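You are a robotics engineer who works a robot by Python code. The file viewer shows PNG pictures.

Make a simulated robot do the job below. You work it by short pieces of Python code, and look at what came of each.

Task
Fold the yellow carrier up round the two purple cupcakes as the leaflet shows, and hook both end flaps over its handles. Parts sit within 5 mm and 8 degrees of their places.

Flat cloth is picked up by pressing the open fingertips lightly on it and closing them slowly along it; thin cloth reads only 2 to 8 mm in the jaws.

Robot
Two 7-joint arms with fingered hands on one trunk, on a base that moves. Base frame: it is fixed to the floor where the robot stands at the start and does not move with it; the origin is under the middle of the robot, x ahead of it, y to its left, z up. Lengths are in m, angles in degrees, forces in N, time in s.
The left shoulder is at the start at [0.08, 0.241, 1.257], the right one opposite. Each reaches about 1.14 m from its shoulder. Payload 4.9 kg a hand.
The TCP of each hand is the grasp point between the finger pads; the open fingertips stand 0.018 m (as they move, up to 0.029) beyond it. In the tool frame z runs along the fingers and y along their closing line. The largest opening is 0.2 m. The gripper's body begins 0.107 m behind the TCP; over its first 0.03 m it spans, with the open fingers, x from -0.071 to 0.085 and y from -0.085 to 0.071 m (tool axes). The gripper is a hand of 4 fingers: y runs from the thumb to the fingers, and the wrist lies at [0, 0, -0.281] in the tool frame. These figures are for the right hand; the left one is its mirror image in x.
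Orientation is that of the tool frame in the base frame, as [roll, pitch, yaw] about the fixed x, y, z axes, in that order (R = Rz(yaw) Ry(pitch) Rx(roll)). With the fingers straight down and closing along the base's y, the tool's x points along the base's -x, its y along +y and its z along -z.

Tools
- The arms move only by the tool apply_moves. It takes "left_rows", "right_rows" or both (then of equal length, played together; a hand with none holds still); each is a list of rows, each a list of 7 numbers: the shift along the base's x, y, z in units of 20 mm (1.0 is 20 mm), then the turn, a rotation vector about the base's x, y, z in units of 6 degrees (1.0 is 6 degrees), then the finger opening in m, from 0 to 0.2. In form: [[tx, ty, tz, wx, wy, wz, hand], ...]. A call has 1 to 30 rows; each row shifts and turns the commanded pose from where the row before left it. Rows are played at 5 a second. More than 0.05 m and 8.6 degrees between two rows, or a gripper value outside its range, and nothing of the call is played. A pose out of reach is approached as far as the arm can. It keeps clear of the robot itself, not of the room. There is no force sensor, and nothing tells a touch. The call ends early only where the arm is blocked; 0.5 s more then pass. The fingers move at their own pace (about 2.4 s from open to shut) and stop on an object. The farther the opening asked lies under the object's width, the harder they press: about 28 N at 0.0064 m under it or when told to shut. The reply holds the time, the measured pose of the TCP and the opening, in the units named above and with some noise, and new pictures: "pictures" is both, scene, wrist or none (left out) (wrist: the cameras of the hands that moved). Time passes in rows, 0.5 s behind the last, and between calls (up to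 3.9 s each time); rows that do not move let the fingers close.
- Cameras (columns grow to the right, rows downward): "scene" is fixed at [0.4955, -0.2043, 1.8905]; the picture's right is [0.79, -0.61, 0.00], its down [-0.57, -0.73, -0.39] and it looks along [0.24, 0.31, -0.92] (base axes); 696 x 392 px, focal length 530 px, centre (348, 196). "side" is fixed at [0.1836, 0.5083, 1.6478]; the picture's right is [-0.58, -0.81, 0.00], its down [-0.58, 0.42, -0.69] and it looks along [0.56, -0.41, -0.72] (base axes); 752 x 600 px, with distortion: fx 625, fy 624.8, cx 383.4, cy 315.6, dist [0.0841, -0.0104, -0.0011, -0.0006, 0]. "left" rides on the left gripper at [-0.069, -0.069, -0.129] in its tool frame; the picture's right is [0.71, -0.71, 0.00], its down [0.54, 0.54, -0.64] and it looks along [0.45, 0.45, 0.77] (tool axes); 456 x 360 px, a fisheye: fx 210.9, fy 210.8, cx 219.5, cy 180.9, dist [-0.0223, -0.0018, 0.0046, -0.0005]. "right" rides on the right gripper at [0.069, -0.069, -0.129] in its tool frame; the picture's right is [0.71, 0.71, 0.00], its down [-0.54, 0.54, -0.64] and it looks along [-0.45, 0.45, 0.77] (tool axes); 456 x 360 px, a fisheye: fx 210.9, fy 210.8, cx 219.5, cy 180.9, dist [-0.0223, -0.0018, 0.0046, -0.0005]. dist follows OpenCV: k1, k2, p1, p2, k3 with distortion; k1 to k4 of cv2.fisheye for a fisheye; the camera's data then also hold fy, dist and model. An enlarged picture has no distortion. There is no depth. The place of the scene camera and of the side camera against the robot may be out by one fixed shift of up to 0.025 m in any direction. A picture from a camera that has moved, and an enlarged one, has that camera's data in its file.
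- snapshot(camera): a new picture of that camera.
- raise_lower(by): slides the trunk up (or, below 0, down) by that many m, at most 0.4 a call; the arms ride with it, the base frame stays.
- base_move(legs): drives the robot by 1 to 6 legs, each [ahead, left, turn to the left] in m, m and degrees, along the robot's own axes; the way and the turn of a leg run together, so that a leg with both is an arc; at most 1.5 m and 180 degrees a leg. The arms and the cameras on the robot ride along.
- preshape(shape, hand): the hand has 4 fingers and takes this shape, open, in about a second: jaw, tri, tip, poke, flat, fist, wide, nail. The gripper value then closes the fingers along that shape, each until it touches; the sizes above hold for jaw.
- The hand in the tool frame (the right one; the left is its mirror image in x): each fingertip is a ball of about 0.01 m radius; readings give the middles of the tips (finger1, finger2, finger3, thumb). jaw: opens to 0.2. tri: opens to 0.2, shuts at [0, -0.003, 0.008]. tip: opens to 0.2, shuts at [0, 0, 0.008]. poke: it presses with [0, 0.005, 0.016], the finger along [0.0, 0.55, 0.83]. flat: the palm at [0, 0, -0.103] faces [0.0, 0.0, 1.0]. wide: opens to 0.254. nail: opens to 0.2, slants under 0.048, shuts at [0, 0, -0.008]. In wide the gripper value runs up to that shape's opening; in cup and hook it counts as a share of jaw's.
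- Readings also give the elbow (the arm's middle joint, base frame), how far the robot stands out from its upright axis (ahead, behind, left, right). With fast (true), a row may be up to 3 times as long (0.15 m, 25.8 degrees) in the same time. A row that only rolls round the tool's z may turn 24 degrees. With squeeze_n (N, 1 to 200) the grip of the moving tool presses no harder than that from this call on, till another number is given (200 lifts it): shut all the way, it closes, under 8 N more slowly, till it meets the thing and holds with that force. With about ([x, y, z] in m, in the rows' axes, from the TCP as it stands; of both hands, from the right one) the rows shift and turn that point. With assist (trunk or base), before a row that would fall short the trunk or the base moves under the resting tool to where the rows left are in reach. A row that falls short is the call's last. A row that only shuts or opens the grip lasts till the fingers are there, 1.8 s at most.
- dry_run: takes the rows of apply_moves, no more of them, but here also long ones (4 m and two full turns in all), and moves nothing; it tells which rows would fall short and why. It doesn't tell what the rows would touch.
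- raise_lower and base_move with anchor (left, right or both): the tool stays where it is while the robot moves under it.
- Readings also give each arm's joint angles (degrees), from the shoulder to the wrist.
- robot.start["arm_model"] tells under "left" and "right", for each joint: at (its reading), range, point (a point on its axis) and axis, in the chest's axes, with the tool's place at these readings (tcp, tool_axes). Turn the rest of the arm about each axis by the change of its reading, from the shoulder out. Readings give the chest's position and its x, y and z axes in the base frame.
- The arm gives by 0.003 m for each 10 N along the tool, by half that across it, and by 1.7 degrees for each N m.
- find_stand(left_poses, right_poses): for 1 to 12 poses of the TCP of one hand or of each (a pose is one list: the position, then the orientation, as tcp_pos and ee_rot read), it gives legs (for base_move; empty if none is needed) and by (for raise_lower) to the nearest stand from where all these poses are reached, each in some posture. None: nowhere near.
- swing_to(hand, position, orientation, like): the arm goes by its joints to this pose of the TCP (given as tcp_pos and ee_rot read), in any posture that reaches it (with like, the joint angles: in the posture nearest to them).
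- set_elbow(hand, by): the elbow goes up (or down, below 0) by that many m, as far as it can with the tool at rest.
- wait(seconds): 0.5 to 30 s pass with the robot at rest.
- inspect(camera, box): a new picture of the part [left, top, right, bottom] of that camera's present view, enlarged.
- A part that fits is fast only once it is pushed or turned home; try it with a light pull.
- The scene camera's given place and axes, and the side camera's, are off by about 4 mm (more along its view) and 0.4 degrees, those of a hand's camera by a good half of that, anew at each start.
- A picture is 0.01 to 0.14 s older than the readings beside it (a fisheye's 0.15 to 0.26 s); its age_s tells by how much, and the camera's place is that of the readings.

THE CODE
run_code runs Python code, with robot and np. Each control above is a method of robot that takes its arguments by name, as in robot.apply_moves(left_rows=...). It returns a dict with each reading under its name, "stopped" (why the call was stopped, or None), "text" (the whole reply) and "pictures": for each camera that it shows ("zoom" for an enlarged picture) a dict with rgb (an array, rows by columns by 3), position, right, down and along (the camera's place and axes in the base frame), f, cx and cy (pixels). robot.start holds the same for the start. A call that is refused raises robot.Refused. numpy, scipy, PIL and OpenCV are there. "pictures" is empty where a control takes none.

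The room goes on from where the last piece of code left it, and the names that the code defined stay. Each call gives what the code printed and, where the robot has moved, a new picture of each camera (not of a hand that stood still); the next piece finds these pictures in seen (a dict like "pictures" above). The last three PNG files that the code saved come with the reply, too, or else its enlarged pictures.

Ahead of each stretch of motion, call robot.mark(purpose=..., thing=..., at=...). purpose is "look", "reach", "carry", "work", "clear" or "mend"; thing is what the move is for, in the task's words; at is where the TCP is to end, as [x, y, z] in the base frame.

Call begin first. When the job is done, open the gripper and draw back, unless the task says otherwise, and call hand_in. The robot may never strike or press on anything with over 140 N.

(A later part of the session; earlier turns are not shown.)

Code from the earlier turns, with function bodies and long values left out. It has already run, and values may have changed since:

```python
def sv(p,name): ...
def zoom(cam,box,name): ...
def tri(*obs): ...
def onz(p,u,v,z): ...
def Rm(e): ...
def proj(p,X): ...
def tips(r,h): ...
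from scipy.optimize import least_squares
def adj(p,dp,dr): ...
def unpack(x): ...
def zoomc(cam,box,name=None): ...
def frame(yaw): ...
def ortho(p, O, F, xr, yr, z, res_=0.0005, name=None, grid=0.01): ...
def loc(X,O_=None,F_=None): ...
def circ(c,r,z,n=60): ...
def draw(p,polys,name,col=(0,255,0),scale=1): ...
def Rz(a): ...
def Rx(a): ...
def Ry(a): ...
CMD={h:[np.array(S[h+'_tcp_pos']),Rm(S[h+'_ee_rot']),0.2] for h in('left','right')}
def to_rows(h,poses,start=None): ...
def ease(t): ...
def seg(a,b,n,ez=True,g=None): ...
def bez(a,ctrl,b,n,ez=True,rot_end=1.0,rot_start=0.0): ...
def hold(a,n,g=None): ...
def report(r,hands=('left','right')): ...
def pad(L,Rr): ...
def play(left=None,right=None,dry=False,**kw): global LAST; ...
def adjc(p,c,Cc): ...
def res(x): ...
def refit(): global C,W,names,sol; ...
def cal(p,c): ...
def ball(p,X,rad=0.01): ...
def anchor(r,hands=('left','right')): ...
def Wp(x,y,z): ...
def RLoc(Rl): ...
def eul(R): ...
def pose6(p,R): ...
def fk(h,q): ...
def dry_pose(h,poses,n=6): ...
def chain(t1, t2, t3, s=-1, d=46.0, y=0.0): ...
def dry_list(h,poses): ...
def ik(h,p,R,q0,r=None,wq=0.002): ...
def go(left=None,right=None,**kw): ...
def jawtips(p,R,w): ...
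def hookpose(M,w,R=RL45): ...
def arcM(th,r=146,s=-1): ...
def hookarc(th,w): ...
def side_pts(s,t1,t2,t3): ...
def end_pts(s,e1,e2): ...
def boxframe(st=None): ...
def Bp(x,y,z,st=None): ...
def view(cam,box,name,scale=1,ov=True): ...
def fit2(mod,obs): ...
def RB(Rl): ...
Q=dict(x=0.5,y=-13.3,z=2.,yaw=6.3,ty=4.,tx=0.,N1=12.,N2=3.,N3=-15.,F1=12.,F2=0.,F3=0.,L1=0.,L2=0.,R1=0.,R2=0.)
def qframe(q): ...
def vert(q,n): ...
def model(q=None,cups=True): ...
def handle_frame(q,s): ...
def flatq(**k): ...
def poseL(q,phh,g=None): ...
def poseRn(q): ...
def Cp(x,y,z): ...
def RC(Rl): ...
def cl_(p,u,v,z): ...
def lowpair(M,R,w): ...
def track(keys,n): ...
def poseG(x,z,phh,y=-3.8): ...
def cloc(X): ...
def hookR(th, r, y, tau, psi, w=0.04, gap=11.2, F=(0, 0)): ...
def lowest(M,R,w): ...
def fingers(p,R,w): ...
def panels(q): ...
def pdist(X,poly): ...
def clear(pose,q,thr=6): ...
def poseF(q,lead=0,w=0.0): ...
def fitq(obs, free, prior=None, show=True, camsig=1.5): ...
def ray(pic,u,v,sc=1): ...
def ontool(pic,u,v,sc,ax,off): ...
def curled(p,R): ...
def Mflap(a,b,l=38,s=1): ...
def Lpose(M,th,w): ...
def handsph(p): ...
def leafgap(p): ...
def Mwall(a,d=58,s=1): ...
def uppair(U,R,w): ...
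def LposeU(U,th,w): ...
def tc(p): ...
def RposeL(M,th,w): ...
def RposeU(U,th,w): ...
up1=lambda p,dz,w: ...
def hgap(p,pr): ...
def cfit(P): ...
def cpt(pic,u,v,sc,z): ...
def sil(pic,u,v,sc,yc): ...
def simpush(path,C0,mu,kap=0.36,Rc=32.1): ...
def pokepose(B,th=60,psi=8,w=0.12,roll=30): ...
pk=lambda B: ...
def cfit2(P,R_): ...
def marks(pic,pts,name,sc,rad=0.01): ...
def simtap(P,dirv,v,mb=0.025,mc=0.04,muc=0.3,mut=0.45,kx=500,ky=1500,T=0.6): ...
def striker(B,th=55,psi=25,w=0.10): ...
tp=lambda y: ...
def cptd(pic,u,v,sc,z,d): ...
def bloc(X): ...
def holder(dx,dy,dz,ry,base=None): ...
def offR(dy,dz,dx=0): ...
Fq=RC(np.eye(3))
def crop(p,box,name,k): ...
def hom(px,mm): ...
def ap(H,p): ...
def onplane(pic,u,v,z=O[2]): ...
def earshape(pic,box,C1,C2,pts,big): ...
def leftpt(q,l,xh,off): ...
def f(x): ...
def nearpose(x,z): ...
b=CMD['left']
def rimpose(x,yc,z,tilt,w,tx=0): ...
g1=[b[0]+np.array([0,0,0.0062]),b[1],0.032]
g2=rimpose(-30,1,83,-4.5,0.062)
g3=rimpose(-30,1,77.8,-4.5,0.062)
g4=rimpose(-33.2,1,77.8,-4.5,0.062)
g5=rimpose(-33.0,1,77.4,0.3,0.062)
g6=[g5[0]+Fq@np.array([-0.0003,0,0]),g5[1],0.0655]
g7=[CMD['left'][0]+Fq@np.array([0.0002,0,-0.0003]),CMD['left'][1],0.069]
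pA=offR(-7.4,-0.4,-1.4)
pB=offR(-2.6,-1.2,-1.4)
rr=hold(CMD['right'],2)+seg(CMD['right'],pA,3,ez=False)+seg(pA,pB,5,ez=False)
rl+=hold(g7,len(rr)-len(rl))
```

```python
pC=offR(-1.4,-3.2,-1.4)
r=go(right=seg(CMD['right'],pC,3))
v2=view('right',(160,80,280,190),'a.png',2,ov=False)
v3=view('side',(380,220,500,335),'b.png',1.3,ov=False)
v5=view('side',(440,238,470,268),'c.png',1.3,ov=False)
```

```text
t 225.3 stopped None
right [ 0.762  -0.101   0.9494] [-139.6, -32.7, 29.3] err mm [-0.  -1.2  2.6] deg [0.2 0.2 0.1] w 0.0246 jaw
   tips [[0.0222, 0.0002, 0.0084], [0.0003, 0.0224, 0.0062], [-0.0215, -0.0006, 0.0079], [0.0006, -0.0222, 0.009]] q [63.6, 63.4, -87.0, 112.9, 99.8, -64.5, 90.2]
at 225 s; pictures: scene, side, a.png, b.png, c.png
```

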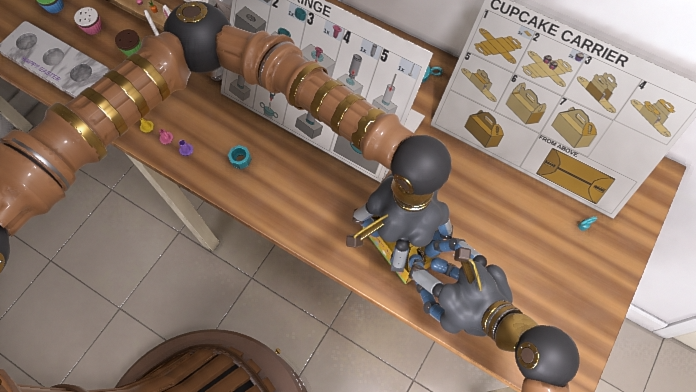

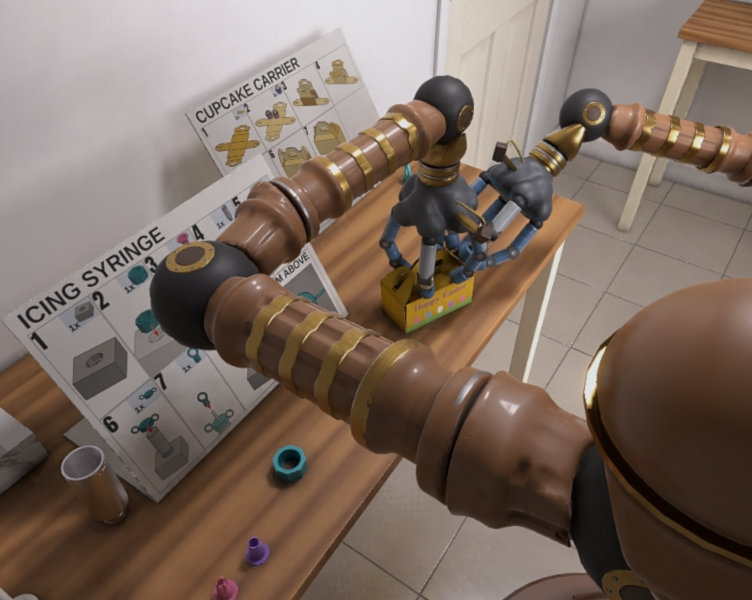

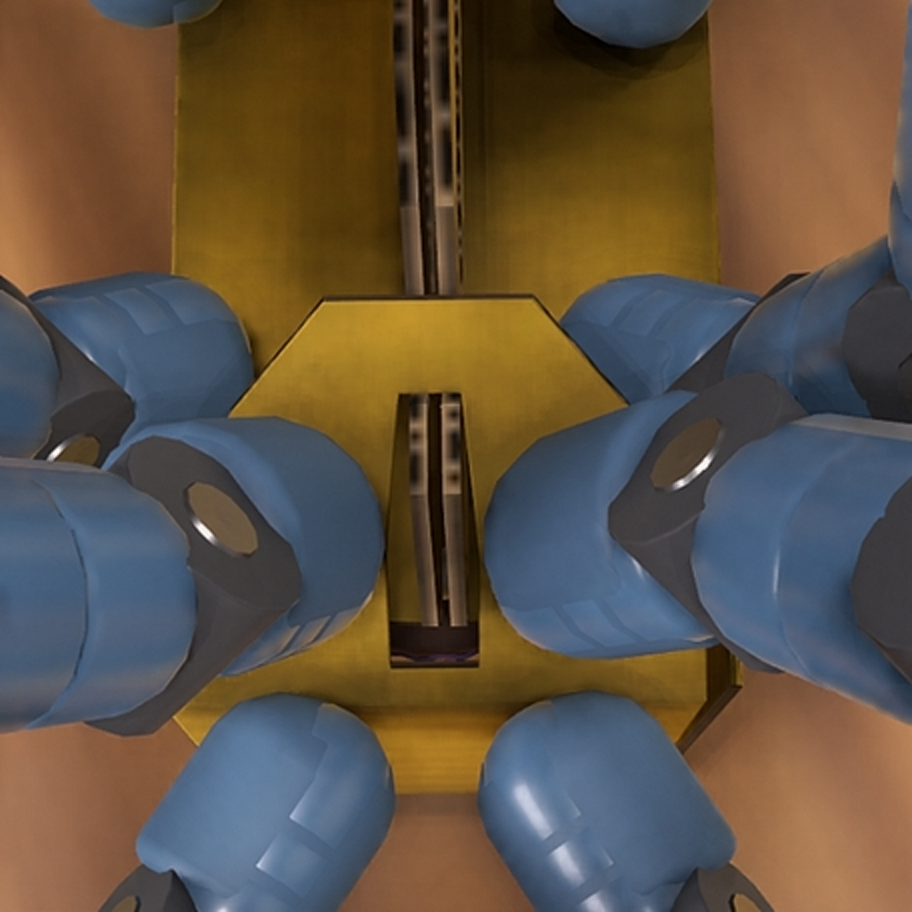

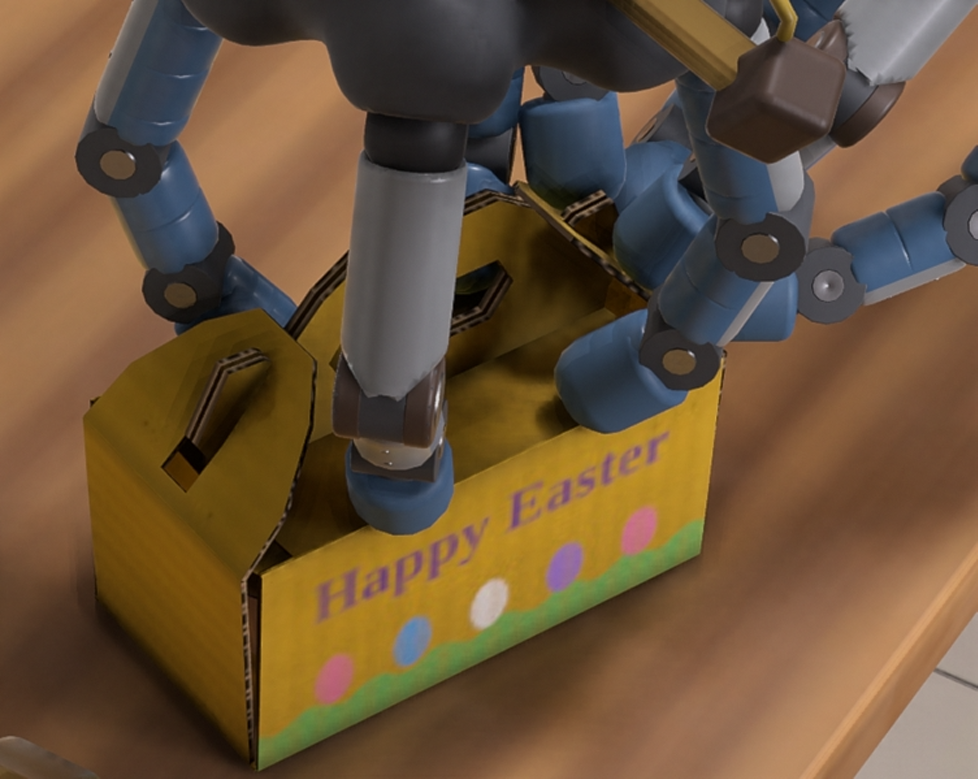

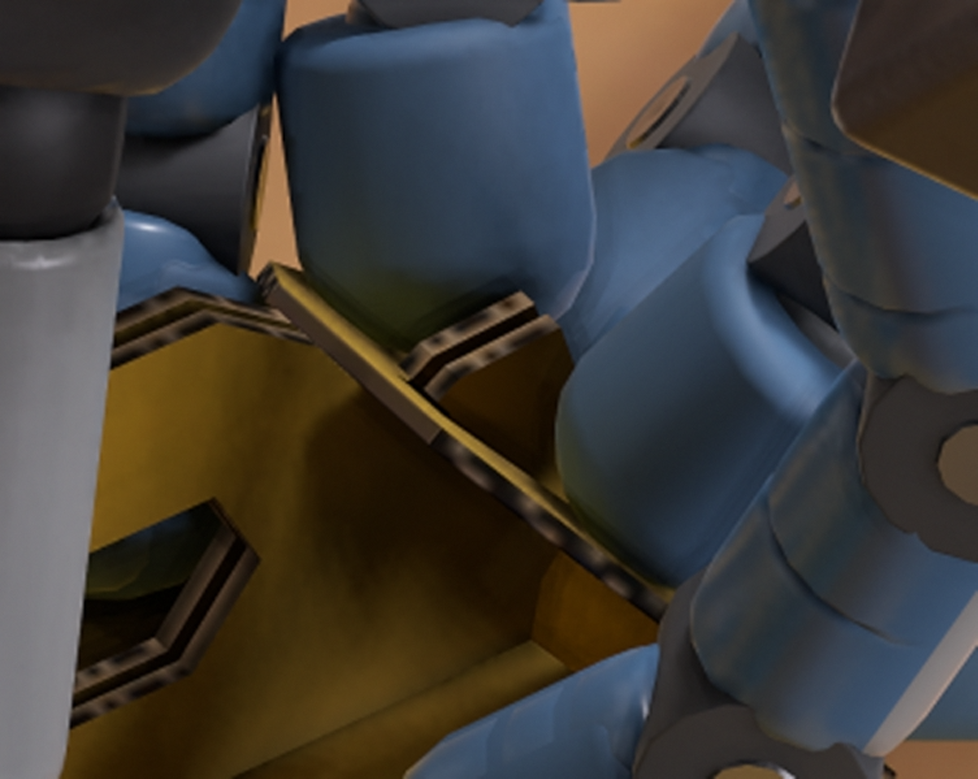

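```python
pD=offR(-6.4,-4.6,-1.4)
r=go(right=seg(CMD['right'],pD,5))
v2=view('right',(160,80,280,190),'a.png',2,ov=False)
v3=view('side',(380,220,500,335),'b.png',1.3,ov=False)
v5=view('side',(440,238,470,268),'c.png',1.3,ov=False)
```

```text
t 226.6 stopped None
right [ 0.7603 -0.1034  0.9463] [-139.6, -32.9, 29.3] err mm [-1.4  1.4  0.9] deg [0.3 0.  0.1] w 0.0233 jaw
   tips [[0.0222, 0.0002, 0.0084], [-0.0002, 0.0205, 0.0085], [-0.0222, 0.0006, 0.0083], [-0.0002, -0.0222, 0.0084]] q [64.1, 63.2, -87.2, 113.1, 99.7, -64.6, 89.8]
at 227 s; pictures: scene, side, a.png, b.png, c.png
```

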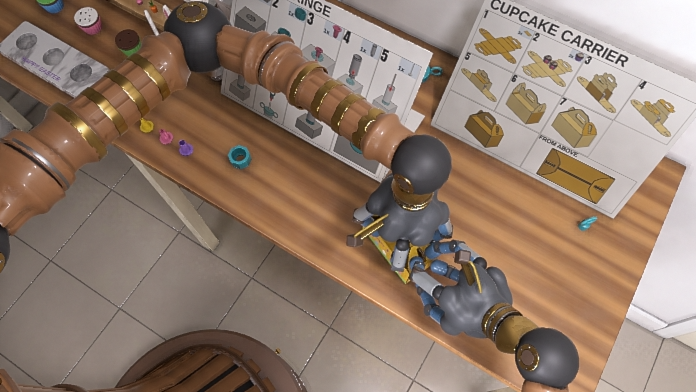

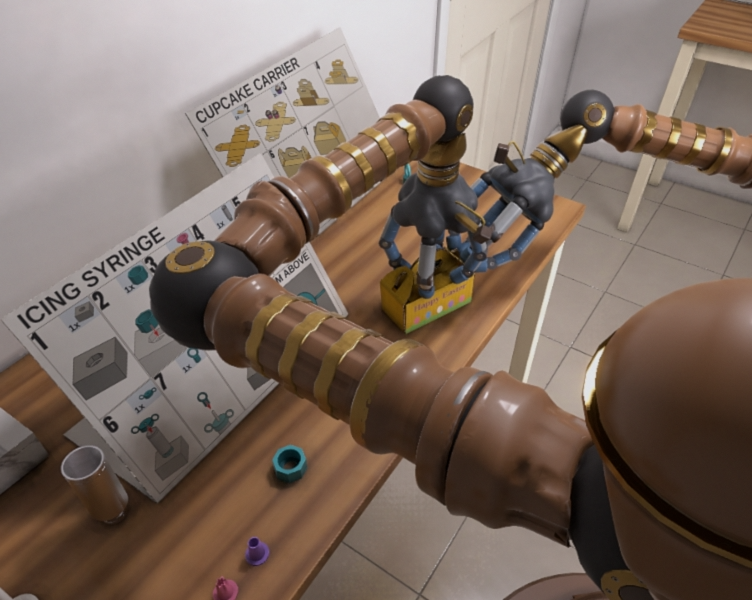

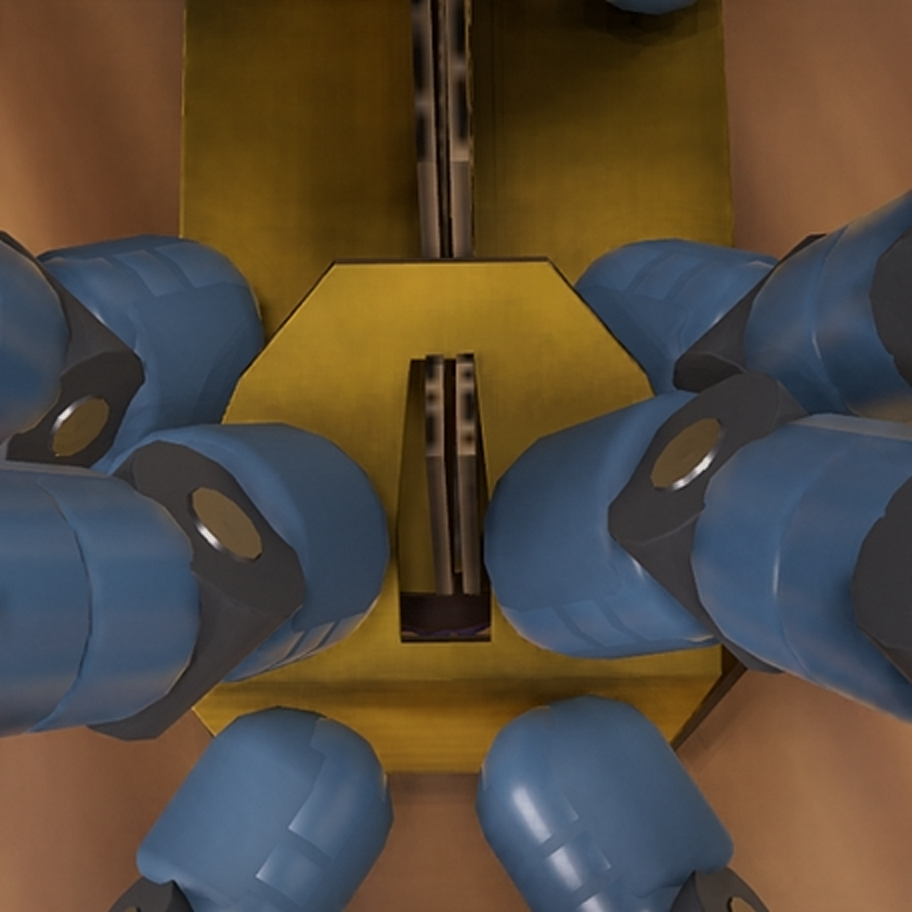

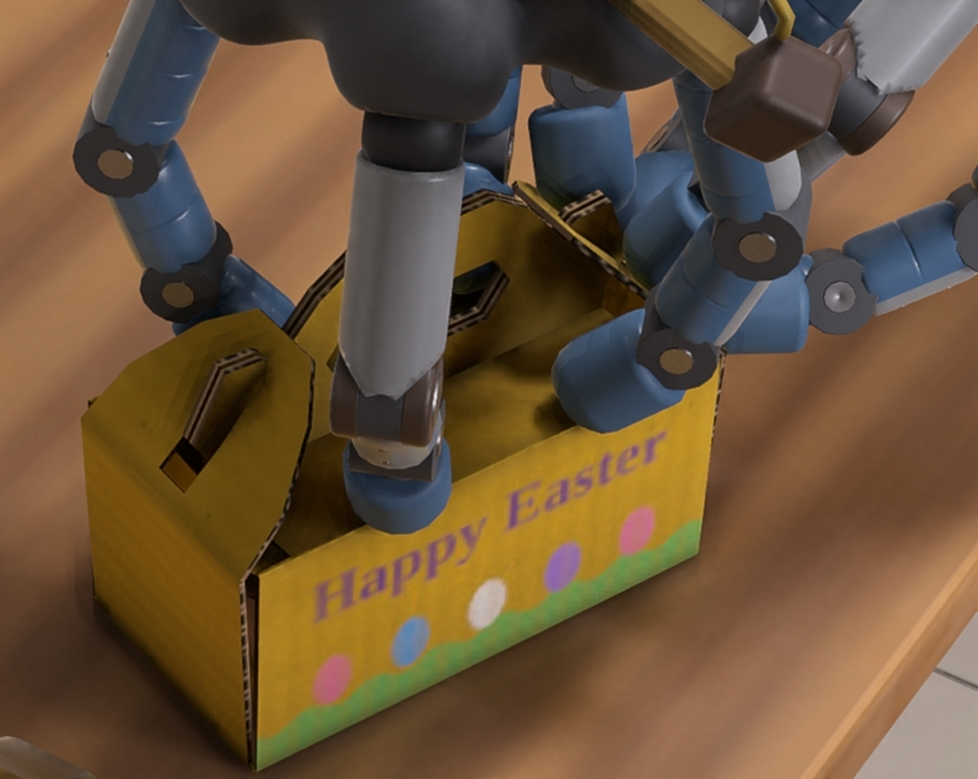

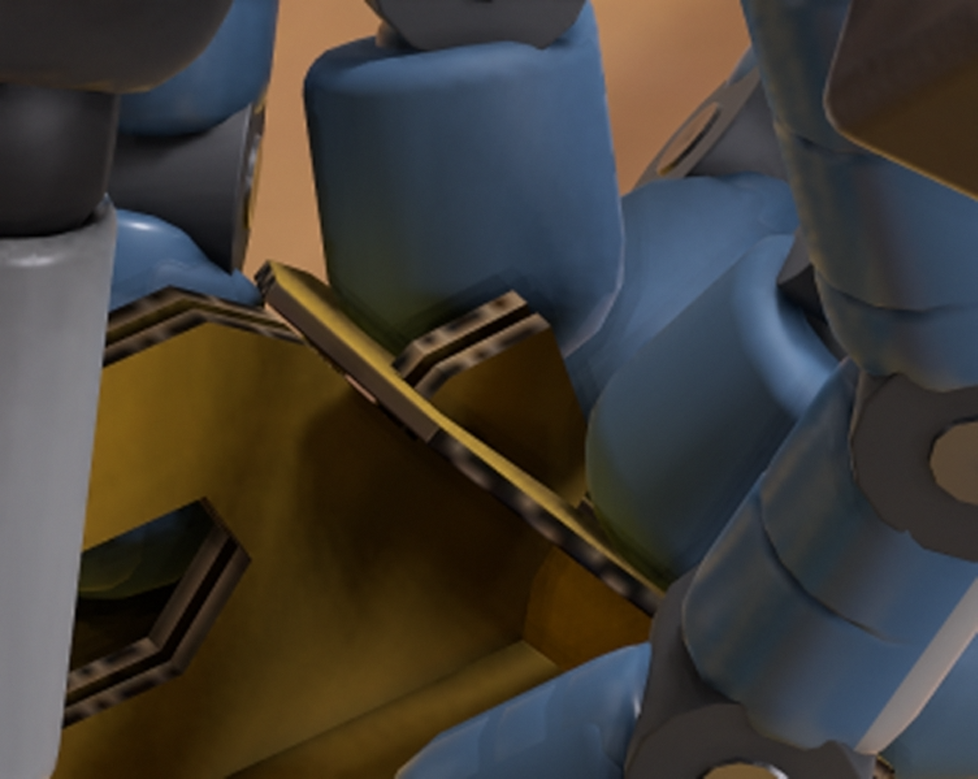

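```python
pE=offR(-17,-1.5,-1.4)
robot.mark(purpose='clear',thing='right end flap of the yellow carrier',at=[float(v) for v in pE[0]])
r=go(right=bez(CMD['right'],[offR(-11,-5.2,-1.4)[0]],pE,6))
v2=view('right',(165,65,275,170),'a.png',2,ov=False)
v3=view('side',(380,220,500,335),'b.png',1.3,ov=False)
v5=view('side',(440,238,470,268),'c.png',1.3,ov=False)
```

```text
t 228.1 stopped None
right [ 0.7605 -0.1135  0.9494] [-139.5, -32.8, 29.1] err mm [-0.6  1.9  0.9] deg [ 0.3  0.2 -0. ] w 0.023 jaw
   tips [[0.0222, 0.0002, 0.0084], [-0.0002, 0.0205, 0.0085], [-0.0222, 0.0006, 0.0083], [-0.0001, -0.0212, 0.009]] q [65.0, 64.3, -87.1, 113.2, 101.2, -64.7, 89.1]
at 228 s; pictures: scene, right, side, a.png, b.png, c.png
```

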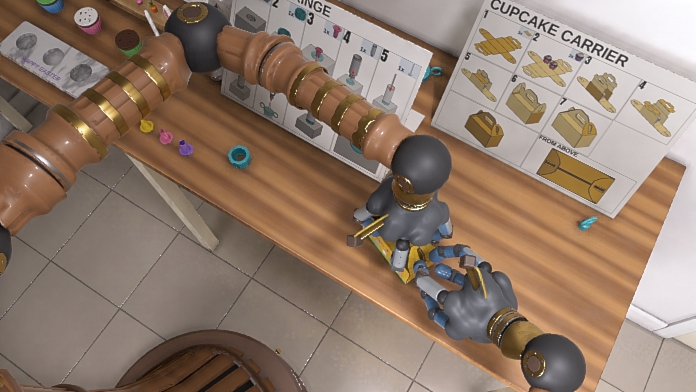

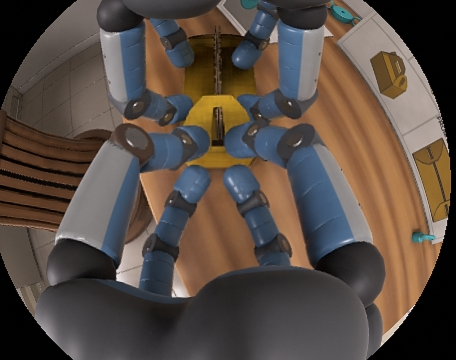

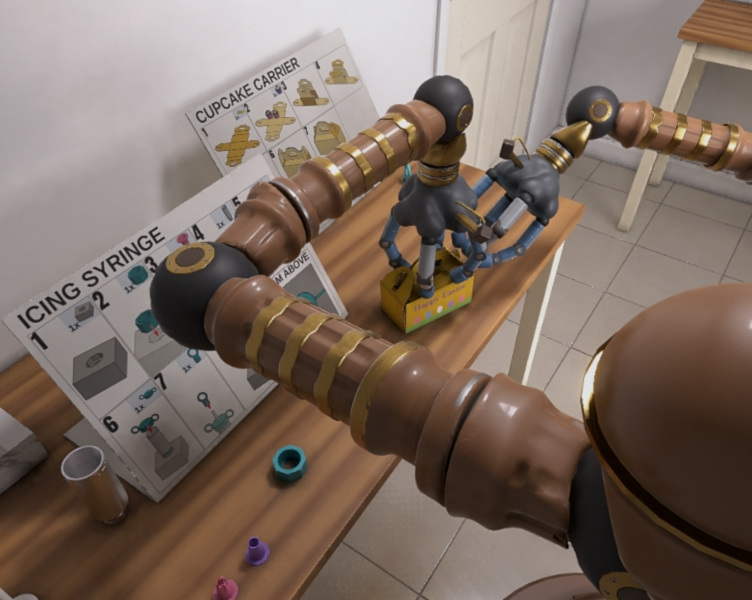

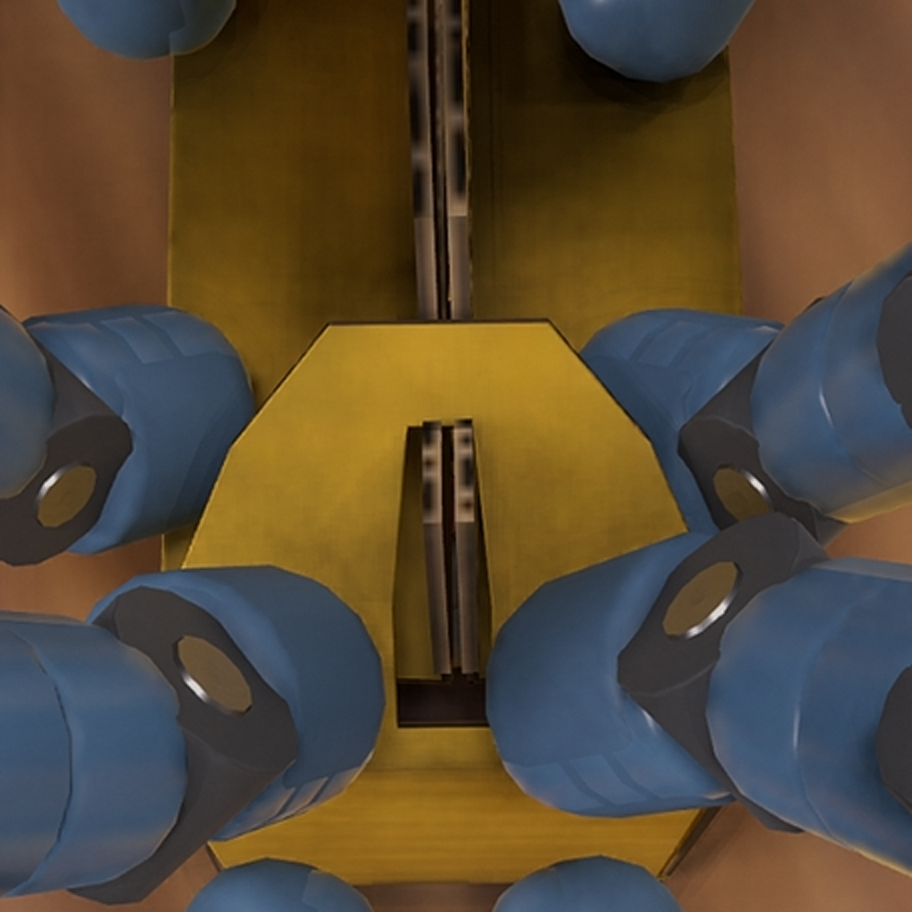

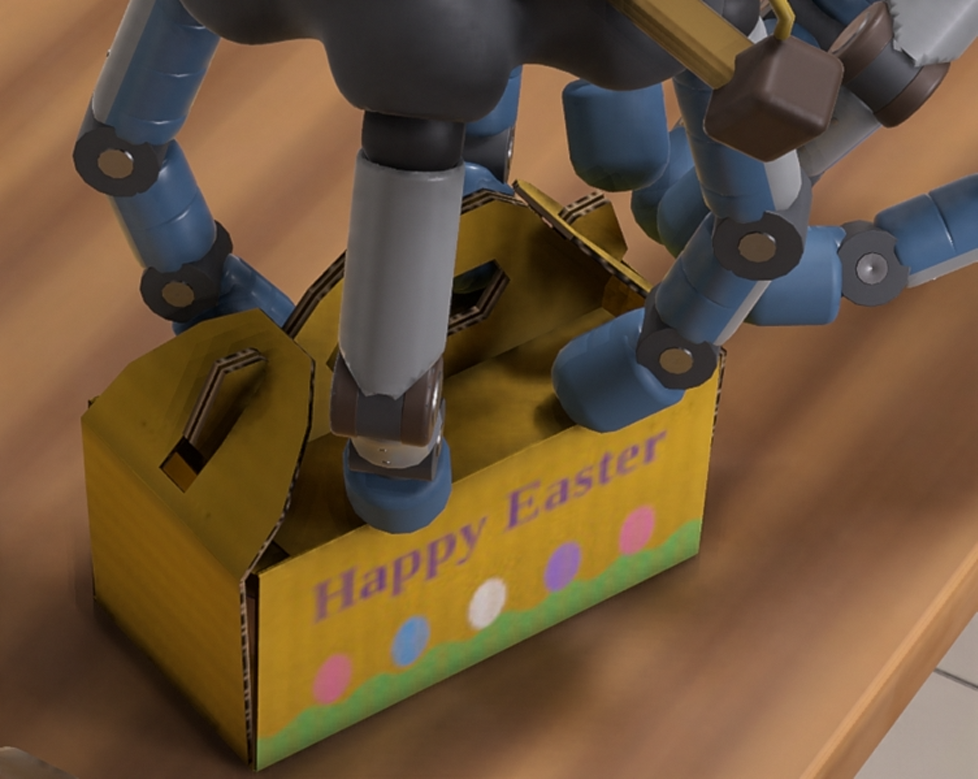

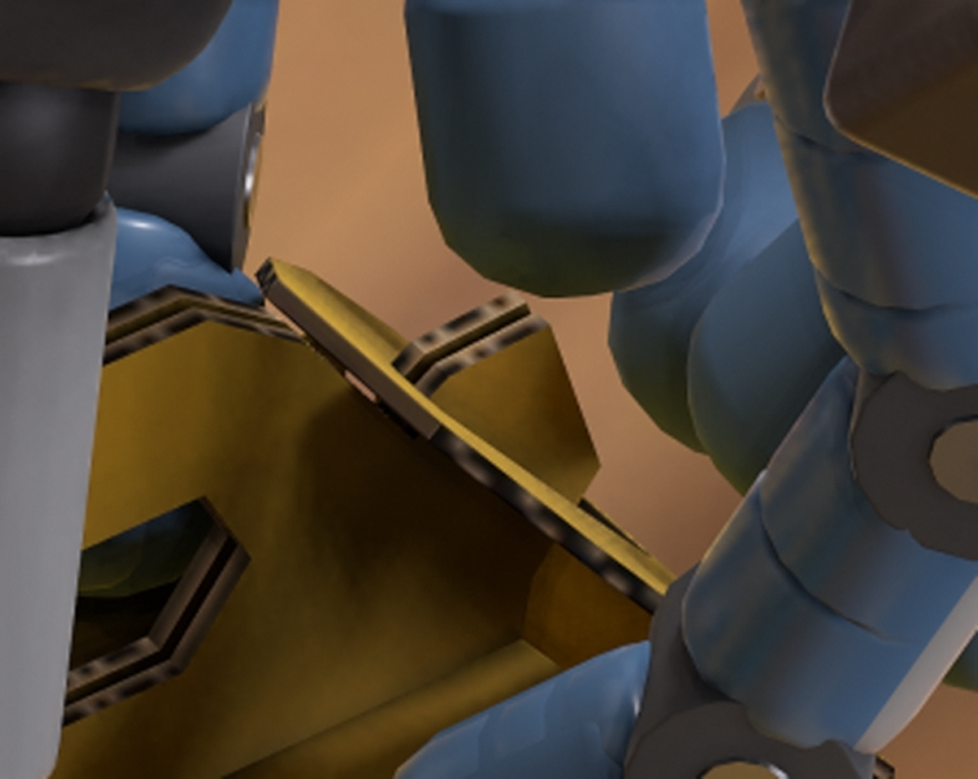

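```python
u1=[CMD['left'][0]+np.array([0,0,0.018])+Fq@np.array([0.003,0.001,0]),CMD['left'][1],0.069]
robot.mark(purpose='clear',thing='roofs of the yellow carrier',at=[float(v) for v in u1[0]])
rl=bez(CMD['left'],[CMD['left'][0]+np.array([0,0,0.008])],u1,6)
r=go(left=rl)
v2=view('right',(165,65,275,170),'a.png',2,ov=False)
v3=view('side',(380,220,500,335),'b.png',1.3,ov=False)
v5=view('side',(440,238,470,268),'c.png',1.3,ov=False)
```

```text
t 229.6 stopped None
left [ 0.7642 -0.0226  0.9625] [-179.6, 0.3, 42.1] err mm [-0.7 -1.7 -1.5] deg [0.  0.2 0.1] w 0.0699 jaw
   tips [[-0.0443, 0.0, 0.0077], [0.0002, 0.044, 0.0087], [0.0437, 0.0005, 0.0078], [0.0002, -0.0443, 0.0083]] q [22.7, 83.4, -85.1, 102.6, 84.8, -96.2, 31.4]
at 230 s; pictures: scene, left, side, a.png, b.png, c.png
```

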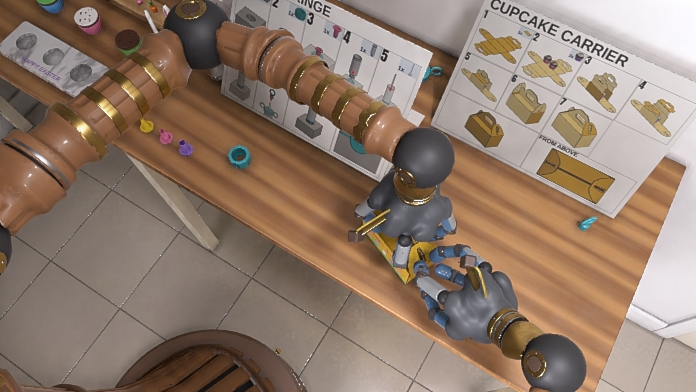

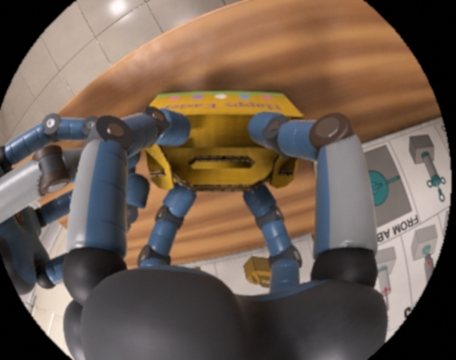

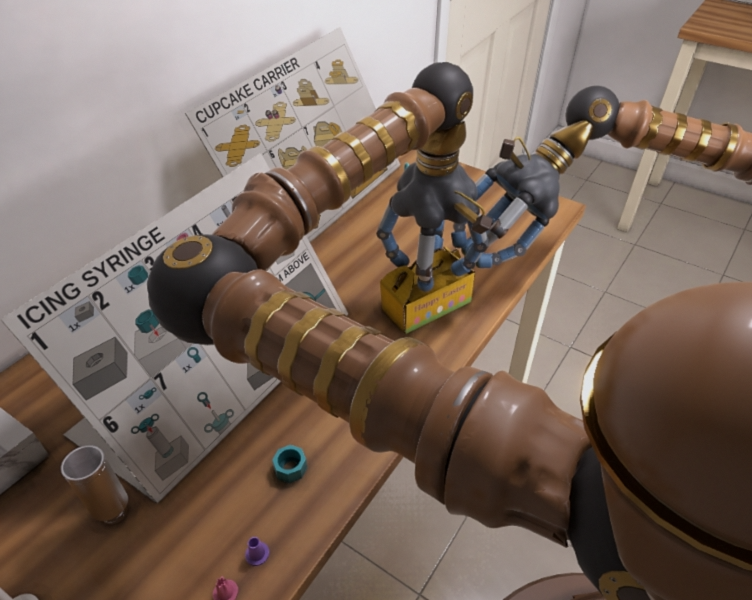

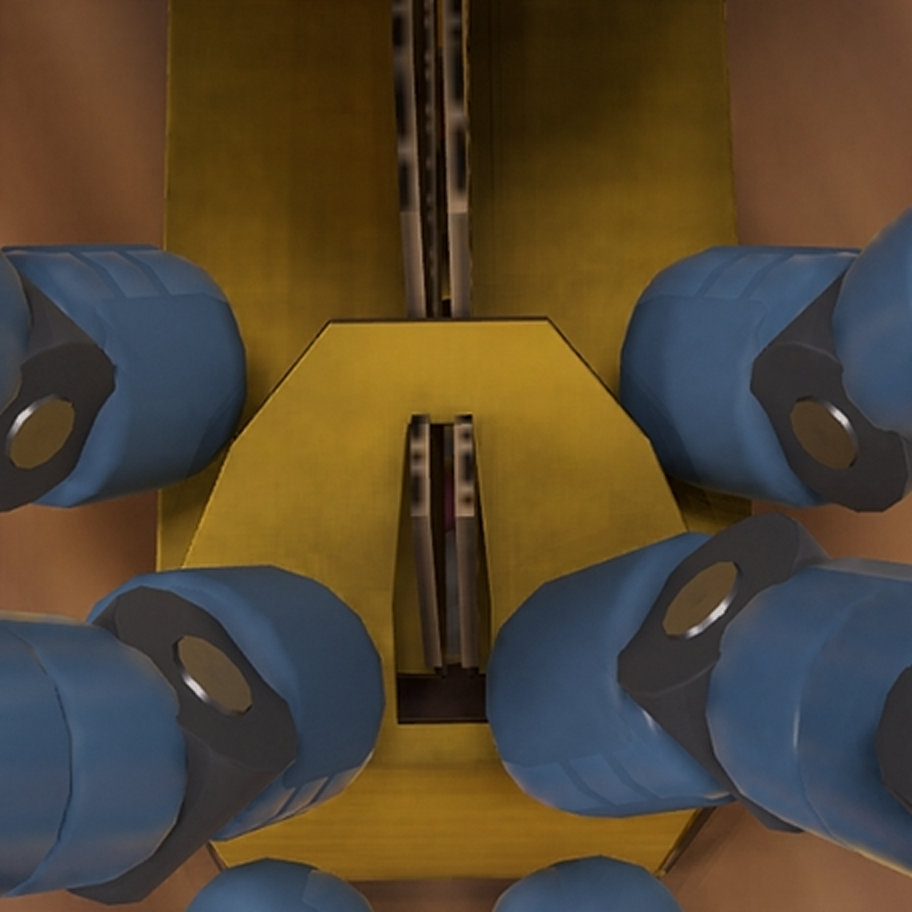

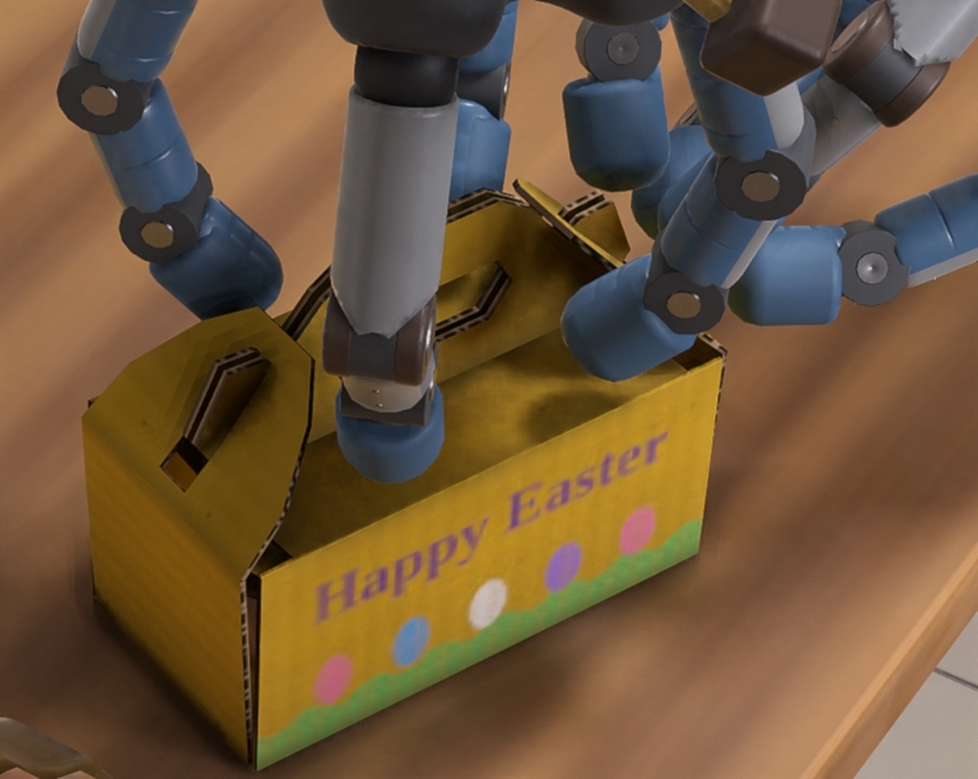

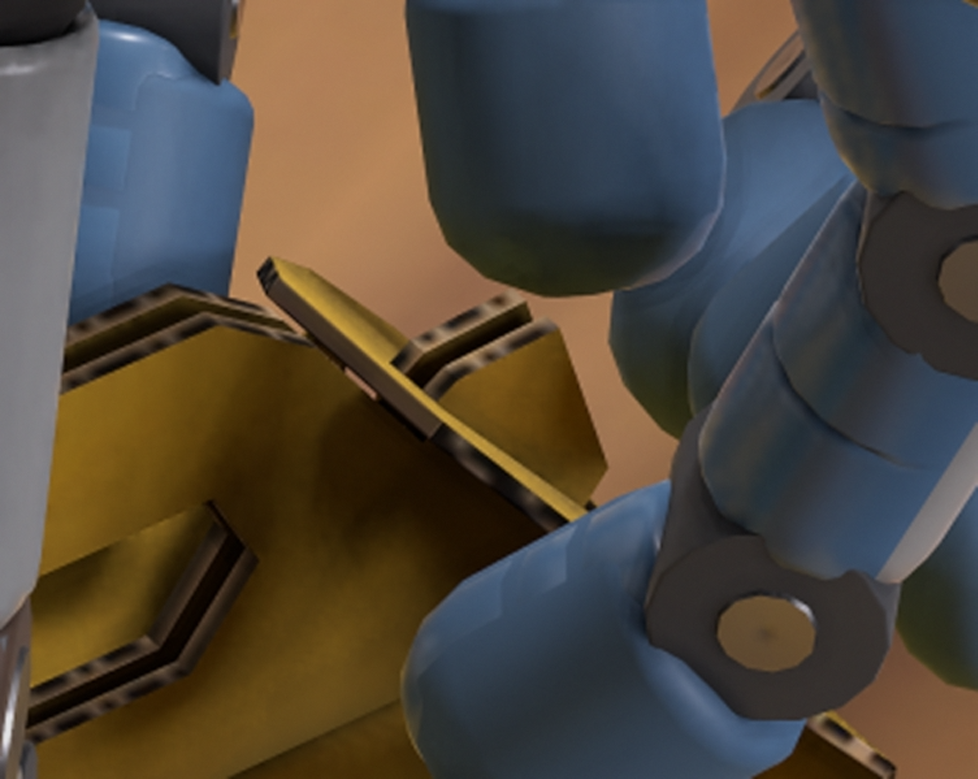

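```python
v7=view('side',(378,258,425,335),'a.png',1.5,ov=False)
v6=view('left',(130,80,315,205),'b.png',2.4,ov=False)
v8b=view('right',(175,15,262,165),'c.png',2.4,ov=False)
```

```text
at 230 s; pictures: a.png, b.png, c.png
```

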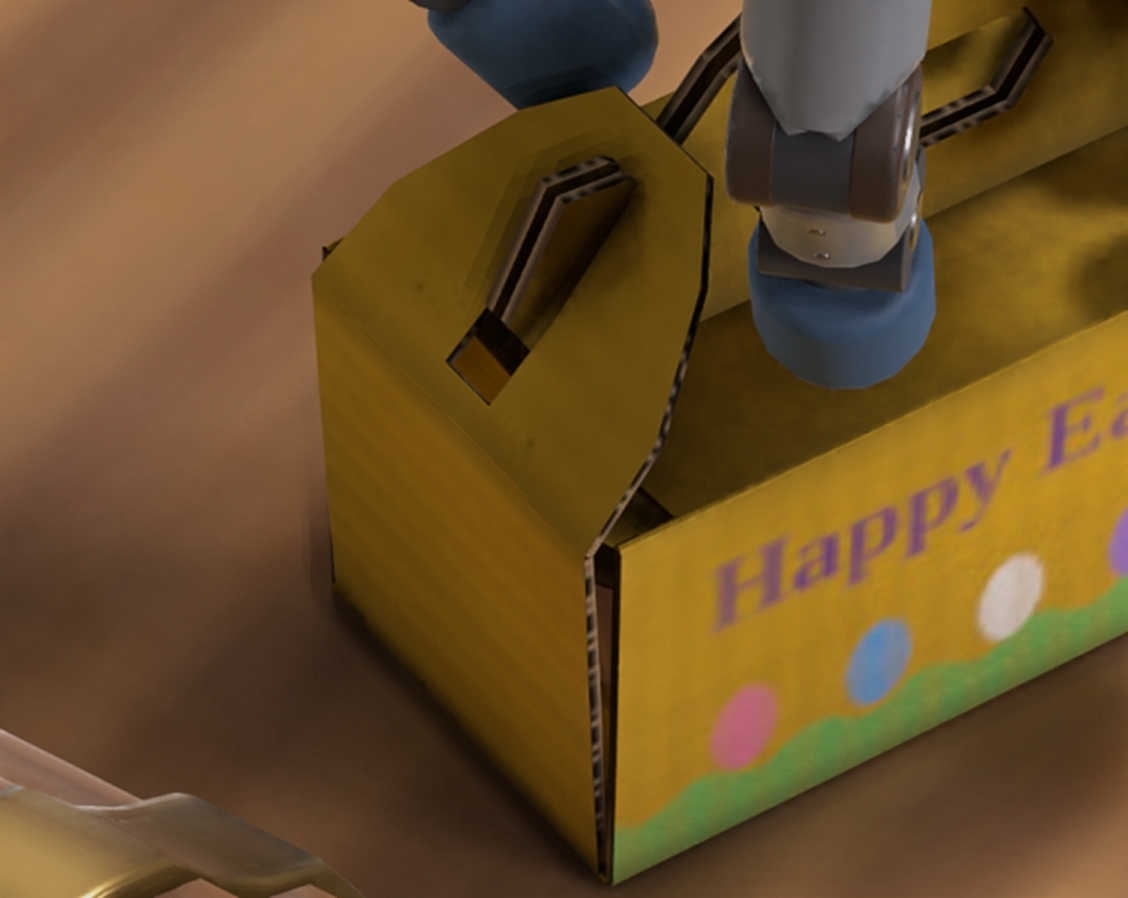

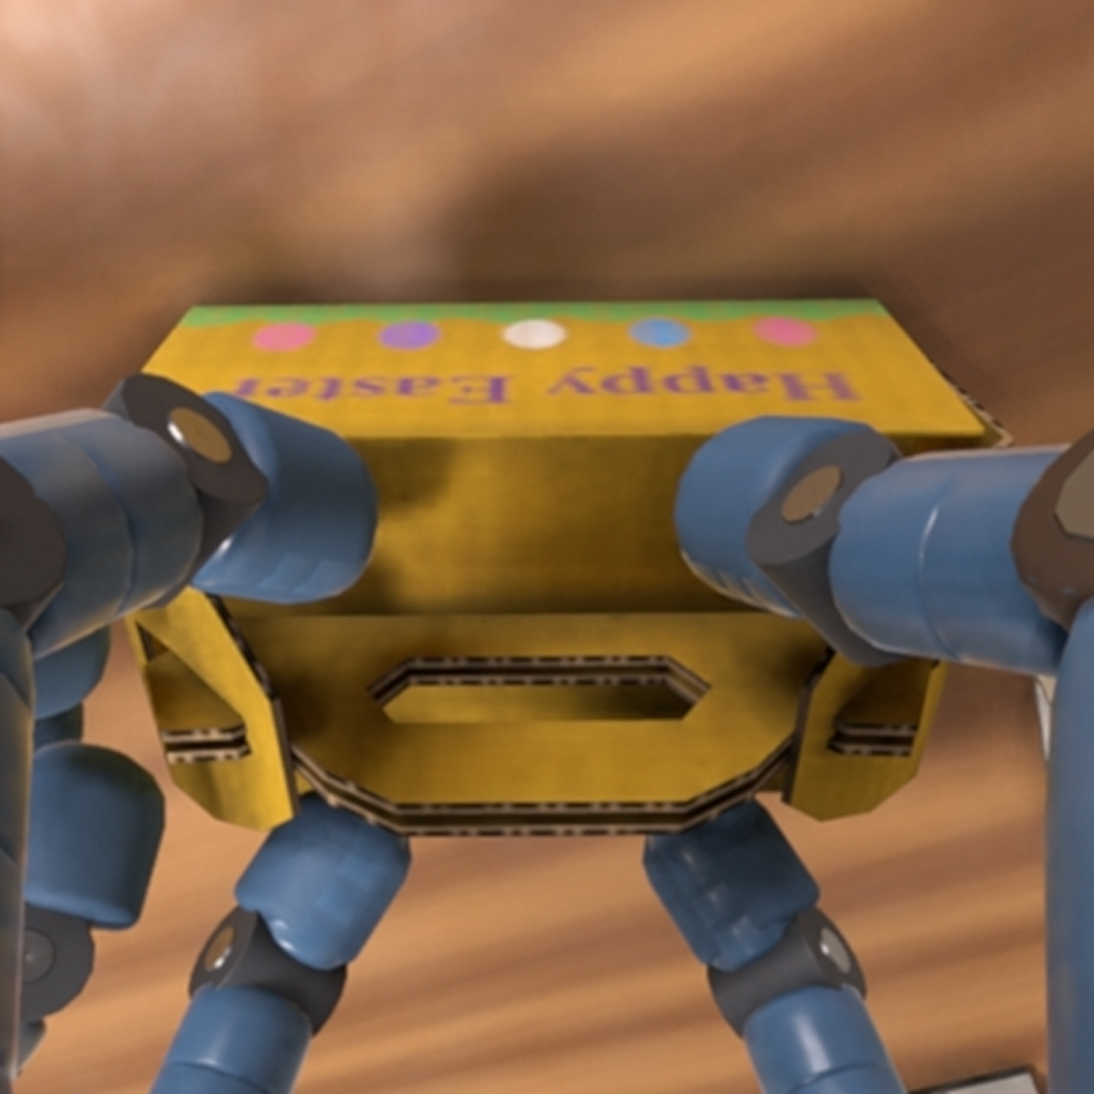

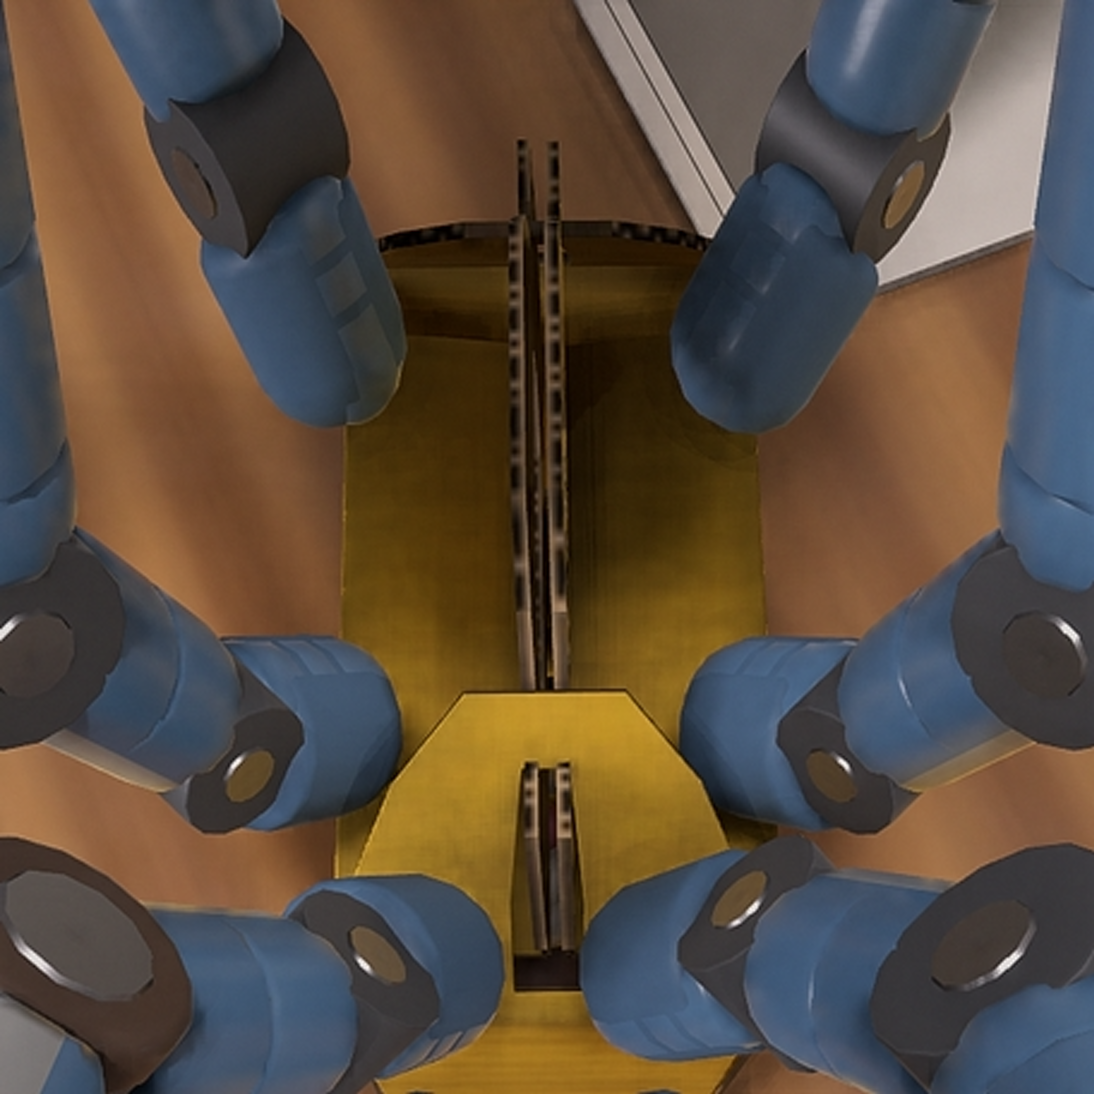

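```python
def endpt(q,s,l,xh,off):
    k='L' if s>0 else 'R';a=np.radians(q[k+'1']);b=a+np.radians(q[k+'2']);B=np.array([0,s*(70.5+66.5*np.cos(a)),-0.8+66.5*np.sin(a)])
    u=np.array([0,s*np.cos(b),np.sin(b)]);n=np.array([0,s*np.sin(b),-np.cos(b)]);return B+l*u+off*n+np.array([xh,0,0])
def sidept(q,s,what,y,rh=0,off=0.8):
    k='N' if s<0 else 'F';A,B,Cc,G,_=chain(q[k+'1'],q[k+'2'],q[k+'3'],s);u=(G-Cc)/46
    p={'A':A,'B':B,'H':Cc+rh*u}[what]+np.array([s*off,y,0])
    return p
def PT(q,d): return endpt(q,*d[1:]) if d[0]=='e' else sidept(q,*d[1:])
def fit2(obs,free,prior={},camsig=1.5):
    q0=dict(Q);nf=len(free)
    def f(x):
        q=dict(q0);q.update(zip(free,x[:nf]));o,F_=qframe(q);r=[]
        for (pic,sc_,ci,pts) in obs:
            d=x[nf+3*ci:nf+3*ci+3]/1000
            for dsc,(u,v) in pts:
                Xw=o+F_@PT(q,dsc)/1000-d;mm=np.linalg.norm(Xw-pic['position'])*1000/pic['f']
                r+=list((proj(pic,Xw)[0]-[(u+0.5)/sc_-0.5,(v+0.5)/sc_-0.5])*mm/0.4)
        r+=[(q[k]-q0[k])/40 for k in free]+list(x[nf:]/camsig)+[(q[k]-m)/s for k,(m,s) in prior.items()]
        return np.array(r)
    nc=max(o[2] for o in obs)+1
    s=least_squares(f,[q0[k] for k in free]+[0]*(3*nc),loss='soft_l1');Q.update(zip(free,[float(v) for v in s.x[:nf]]))
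    print({k:round(v,1) for k,v in Q.items()});print('shifts',s.x[nf:].reshape(-1,3).round(1).tolist());i=0
    for o in obs:
        e=0.4*s.fun[i:i+2*len(o[3])].reshape(-1,2);i+=2*len(o[3]);print('  rms',np.sqrt((e**2).mean()).round(2),'max',np.abs(e).max().round(1))
    for s_,k in((1,'L'),(-1,'R')): print(k,'crease',endpt(Q,s_,0,0,0).round(1),'slot end',endpt(Q,s_,41,0,0).round(1),'dir',round(Q[k+'1']+Q[k+'2'],1))
    for s_,k in((-1,'N'),(1,'F')): print(k,'crease',sidept(Q,s_,'H',0,0,0).round(1),'top',sidept(Q,s_,'H',0,56,0).round(1),'dip',round(Q[k+'1']+Q[k+'2']-180,1))
    return s.x[nf:].reshape(-1,3)
E_=lambda s,l,x,o=0.8:('e',s,l,x,o)
S_=lambda s,w,y,rh=0,o=0.8:('s',s,w,y,rh,o)
obs=[(v7,1.5,0,[(E_(1,51,11),(616,86)),(E_(1,51,-11),(708,176)),(E_(1,6,5.5),(446,361)),(E_(1,6,-5.5),(488,404)),(E_(1,0,34.5),(313,276)),(E_(1,0,-34.5),(586,557)),(E_(1,19,32.5),(394,183)),(S_(-1,'A',70),(613,885)),(S_(-1,'B',70),(621,548)),(S_(1,'B',70),(323,247)),(S_(-1,'H',-28,25.7),(1052,42)),(S_(-1,'H',-22,16),(1012,109)),(S_(-1,'H',58,38),(565,205)),(S_(1,'H',58,38),(539,181))]),
(v3,1.3,0,[(S_(-1,'A',-70),(698,553)),(S_(-1,'B',-70),(722,355)),(S_(-1,'A',70),(258,770)),(S_(-1,'B',70),(260,574)),(E_(-1,0,-34.5),(728,350))]),
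(v5,1.3,0,[(E_(-1,51,11),(272,257)),(E_(-1,51,-11),(440,421)),(E_(-1,51,-11,-0.8),(427,437)),(S_(-1,'H',-58,38),(555,333)),(S_(-1,'H',-66.2,18),(607,466)),(S_(-1,'H',-20,56.2),(213,323)),(S_(1,'H',-58,38),(513,290))]),
(v6,2.4,1,[(S_(-1,'A',-70),(191,305)),(S_(-1,'A',70),(877,299)),(S_(-1,'B',70),(985,433)),(S_(-1,'H',-22,35.5),(399,722)),(S_(-1,'H',22,35.5),(685,717)),(S_(-1,'H',-28,25.7),(368,691)),(S_(-1,'H',28,25.7),(712,688)),(S_(-1,'H',-22,16),(407,657)),(S_(-1,'H',22,16),(673,655)),(S_(-1,'H',-20,56.2),(400,802)),(S_(-1,'H',20,56.2),(680,801)),(E_(-1,51,-11),(273,701)),(E_(-1,51,11),(292,815)),(E_(1,51,-11),(812,683)),(E_(1,51,11),(790,803))]),
(v2,2,2,[(E_(-1,51,-11),(329,323)),(E_(-1,51,11),(548,322)),(E_(-1,41,-3.2),(410,423)),(E_(-1,41,3.2),(472,423)),(E_(-1,6,-5.3),(398,723)),(S_(-1,'H',-58,38,0),(421,517)),(S_(1,'H',-58,38,0),(464,517)),(S_(-1,'H',-66.2,18,0),(433,668)),(S_(1,'H',-66.2,18,0),(467,668)),(S_(-1,'H',-31,48.3,0),(410,213)),(S_(1,'H',-31,48.3,0),(459,213))])]
Q.update(z=0,tx=0,ty=0)
sh=fit2(obs,['x','y','yaw','N1','N2','N3','F1','F2','F3','L1','L2','R1','R2'])
```

```text
{'x': -32.0, 'y': 1.9, 'z': 0, 'yaw': -10.8, 'ty': 0, 'tx': 0, 'N1': 91.5, 'N2': 95.8, 'N3': 100.7, 'F1': 88.3, 'F2': 99.2, 'F3': 96.1, 'L1': 85.8, 'L2': 50.0, 'R1': 87.9, 'R2': 45.0}
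shifts [[-0.2, 0.9, 0.9], [-1.0, 0.5, -1.4], [1.4, -2.2, -0.8]]
  rms 0.29 max 0.9
  rms 0.35 max 0.7
  rms 0.52 max 1.7
  rms 0.39 max 1.1
  rms 0.16 max 0.5
L crease [ 0.  75.3 65.5] slot end [ 0.  45.9 94.1] dir 135.8
R crease [  0.  -72.9  65.7] slot end [  0.  -45.   95.7] dir 132.9
N crease [ 0.4  0.  61.3] top [ -2.9   0.  117.2] dip 7.3
F crease [ 3.3  0.  61.1] top [  1.9   0.  117.1] dip 7.5
at 230 s; pictures: none, as the robot has not moved
```

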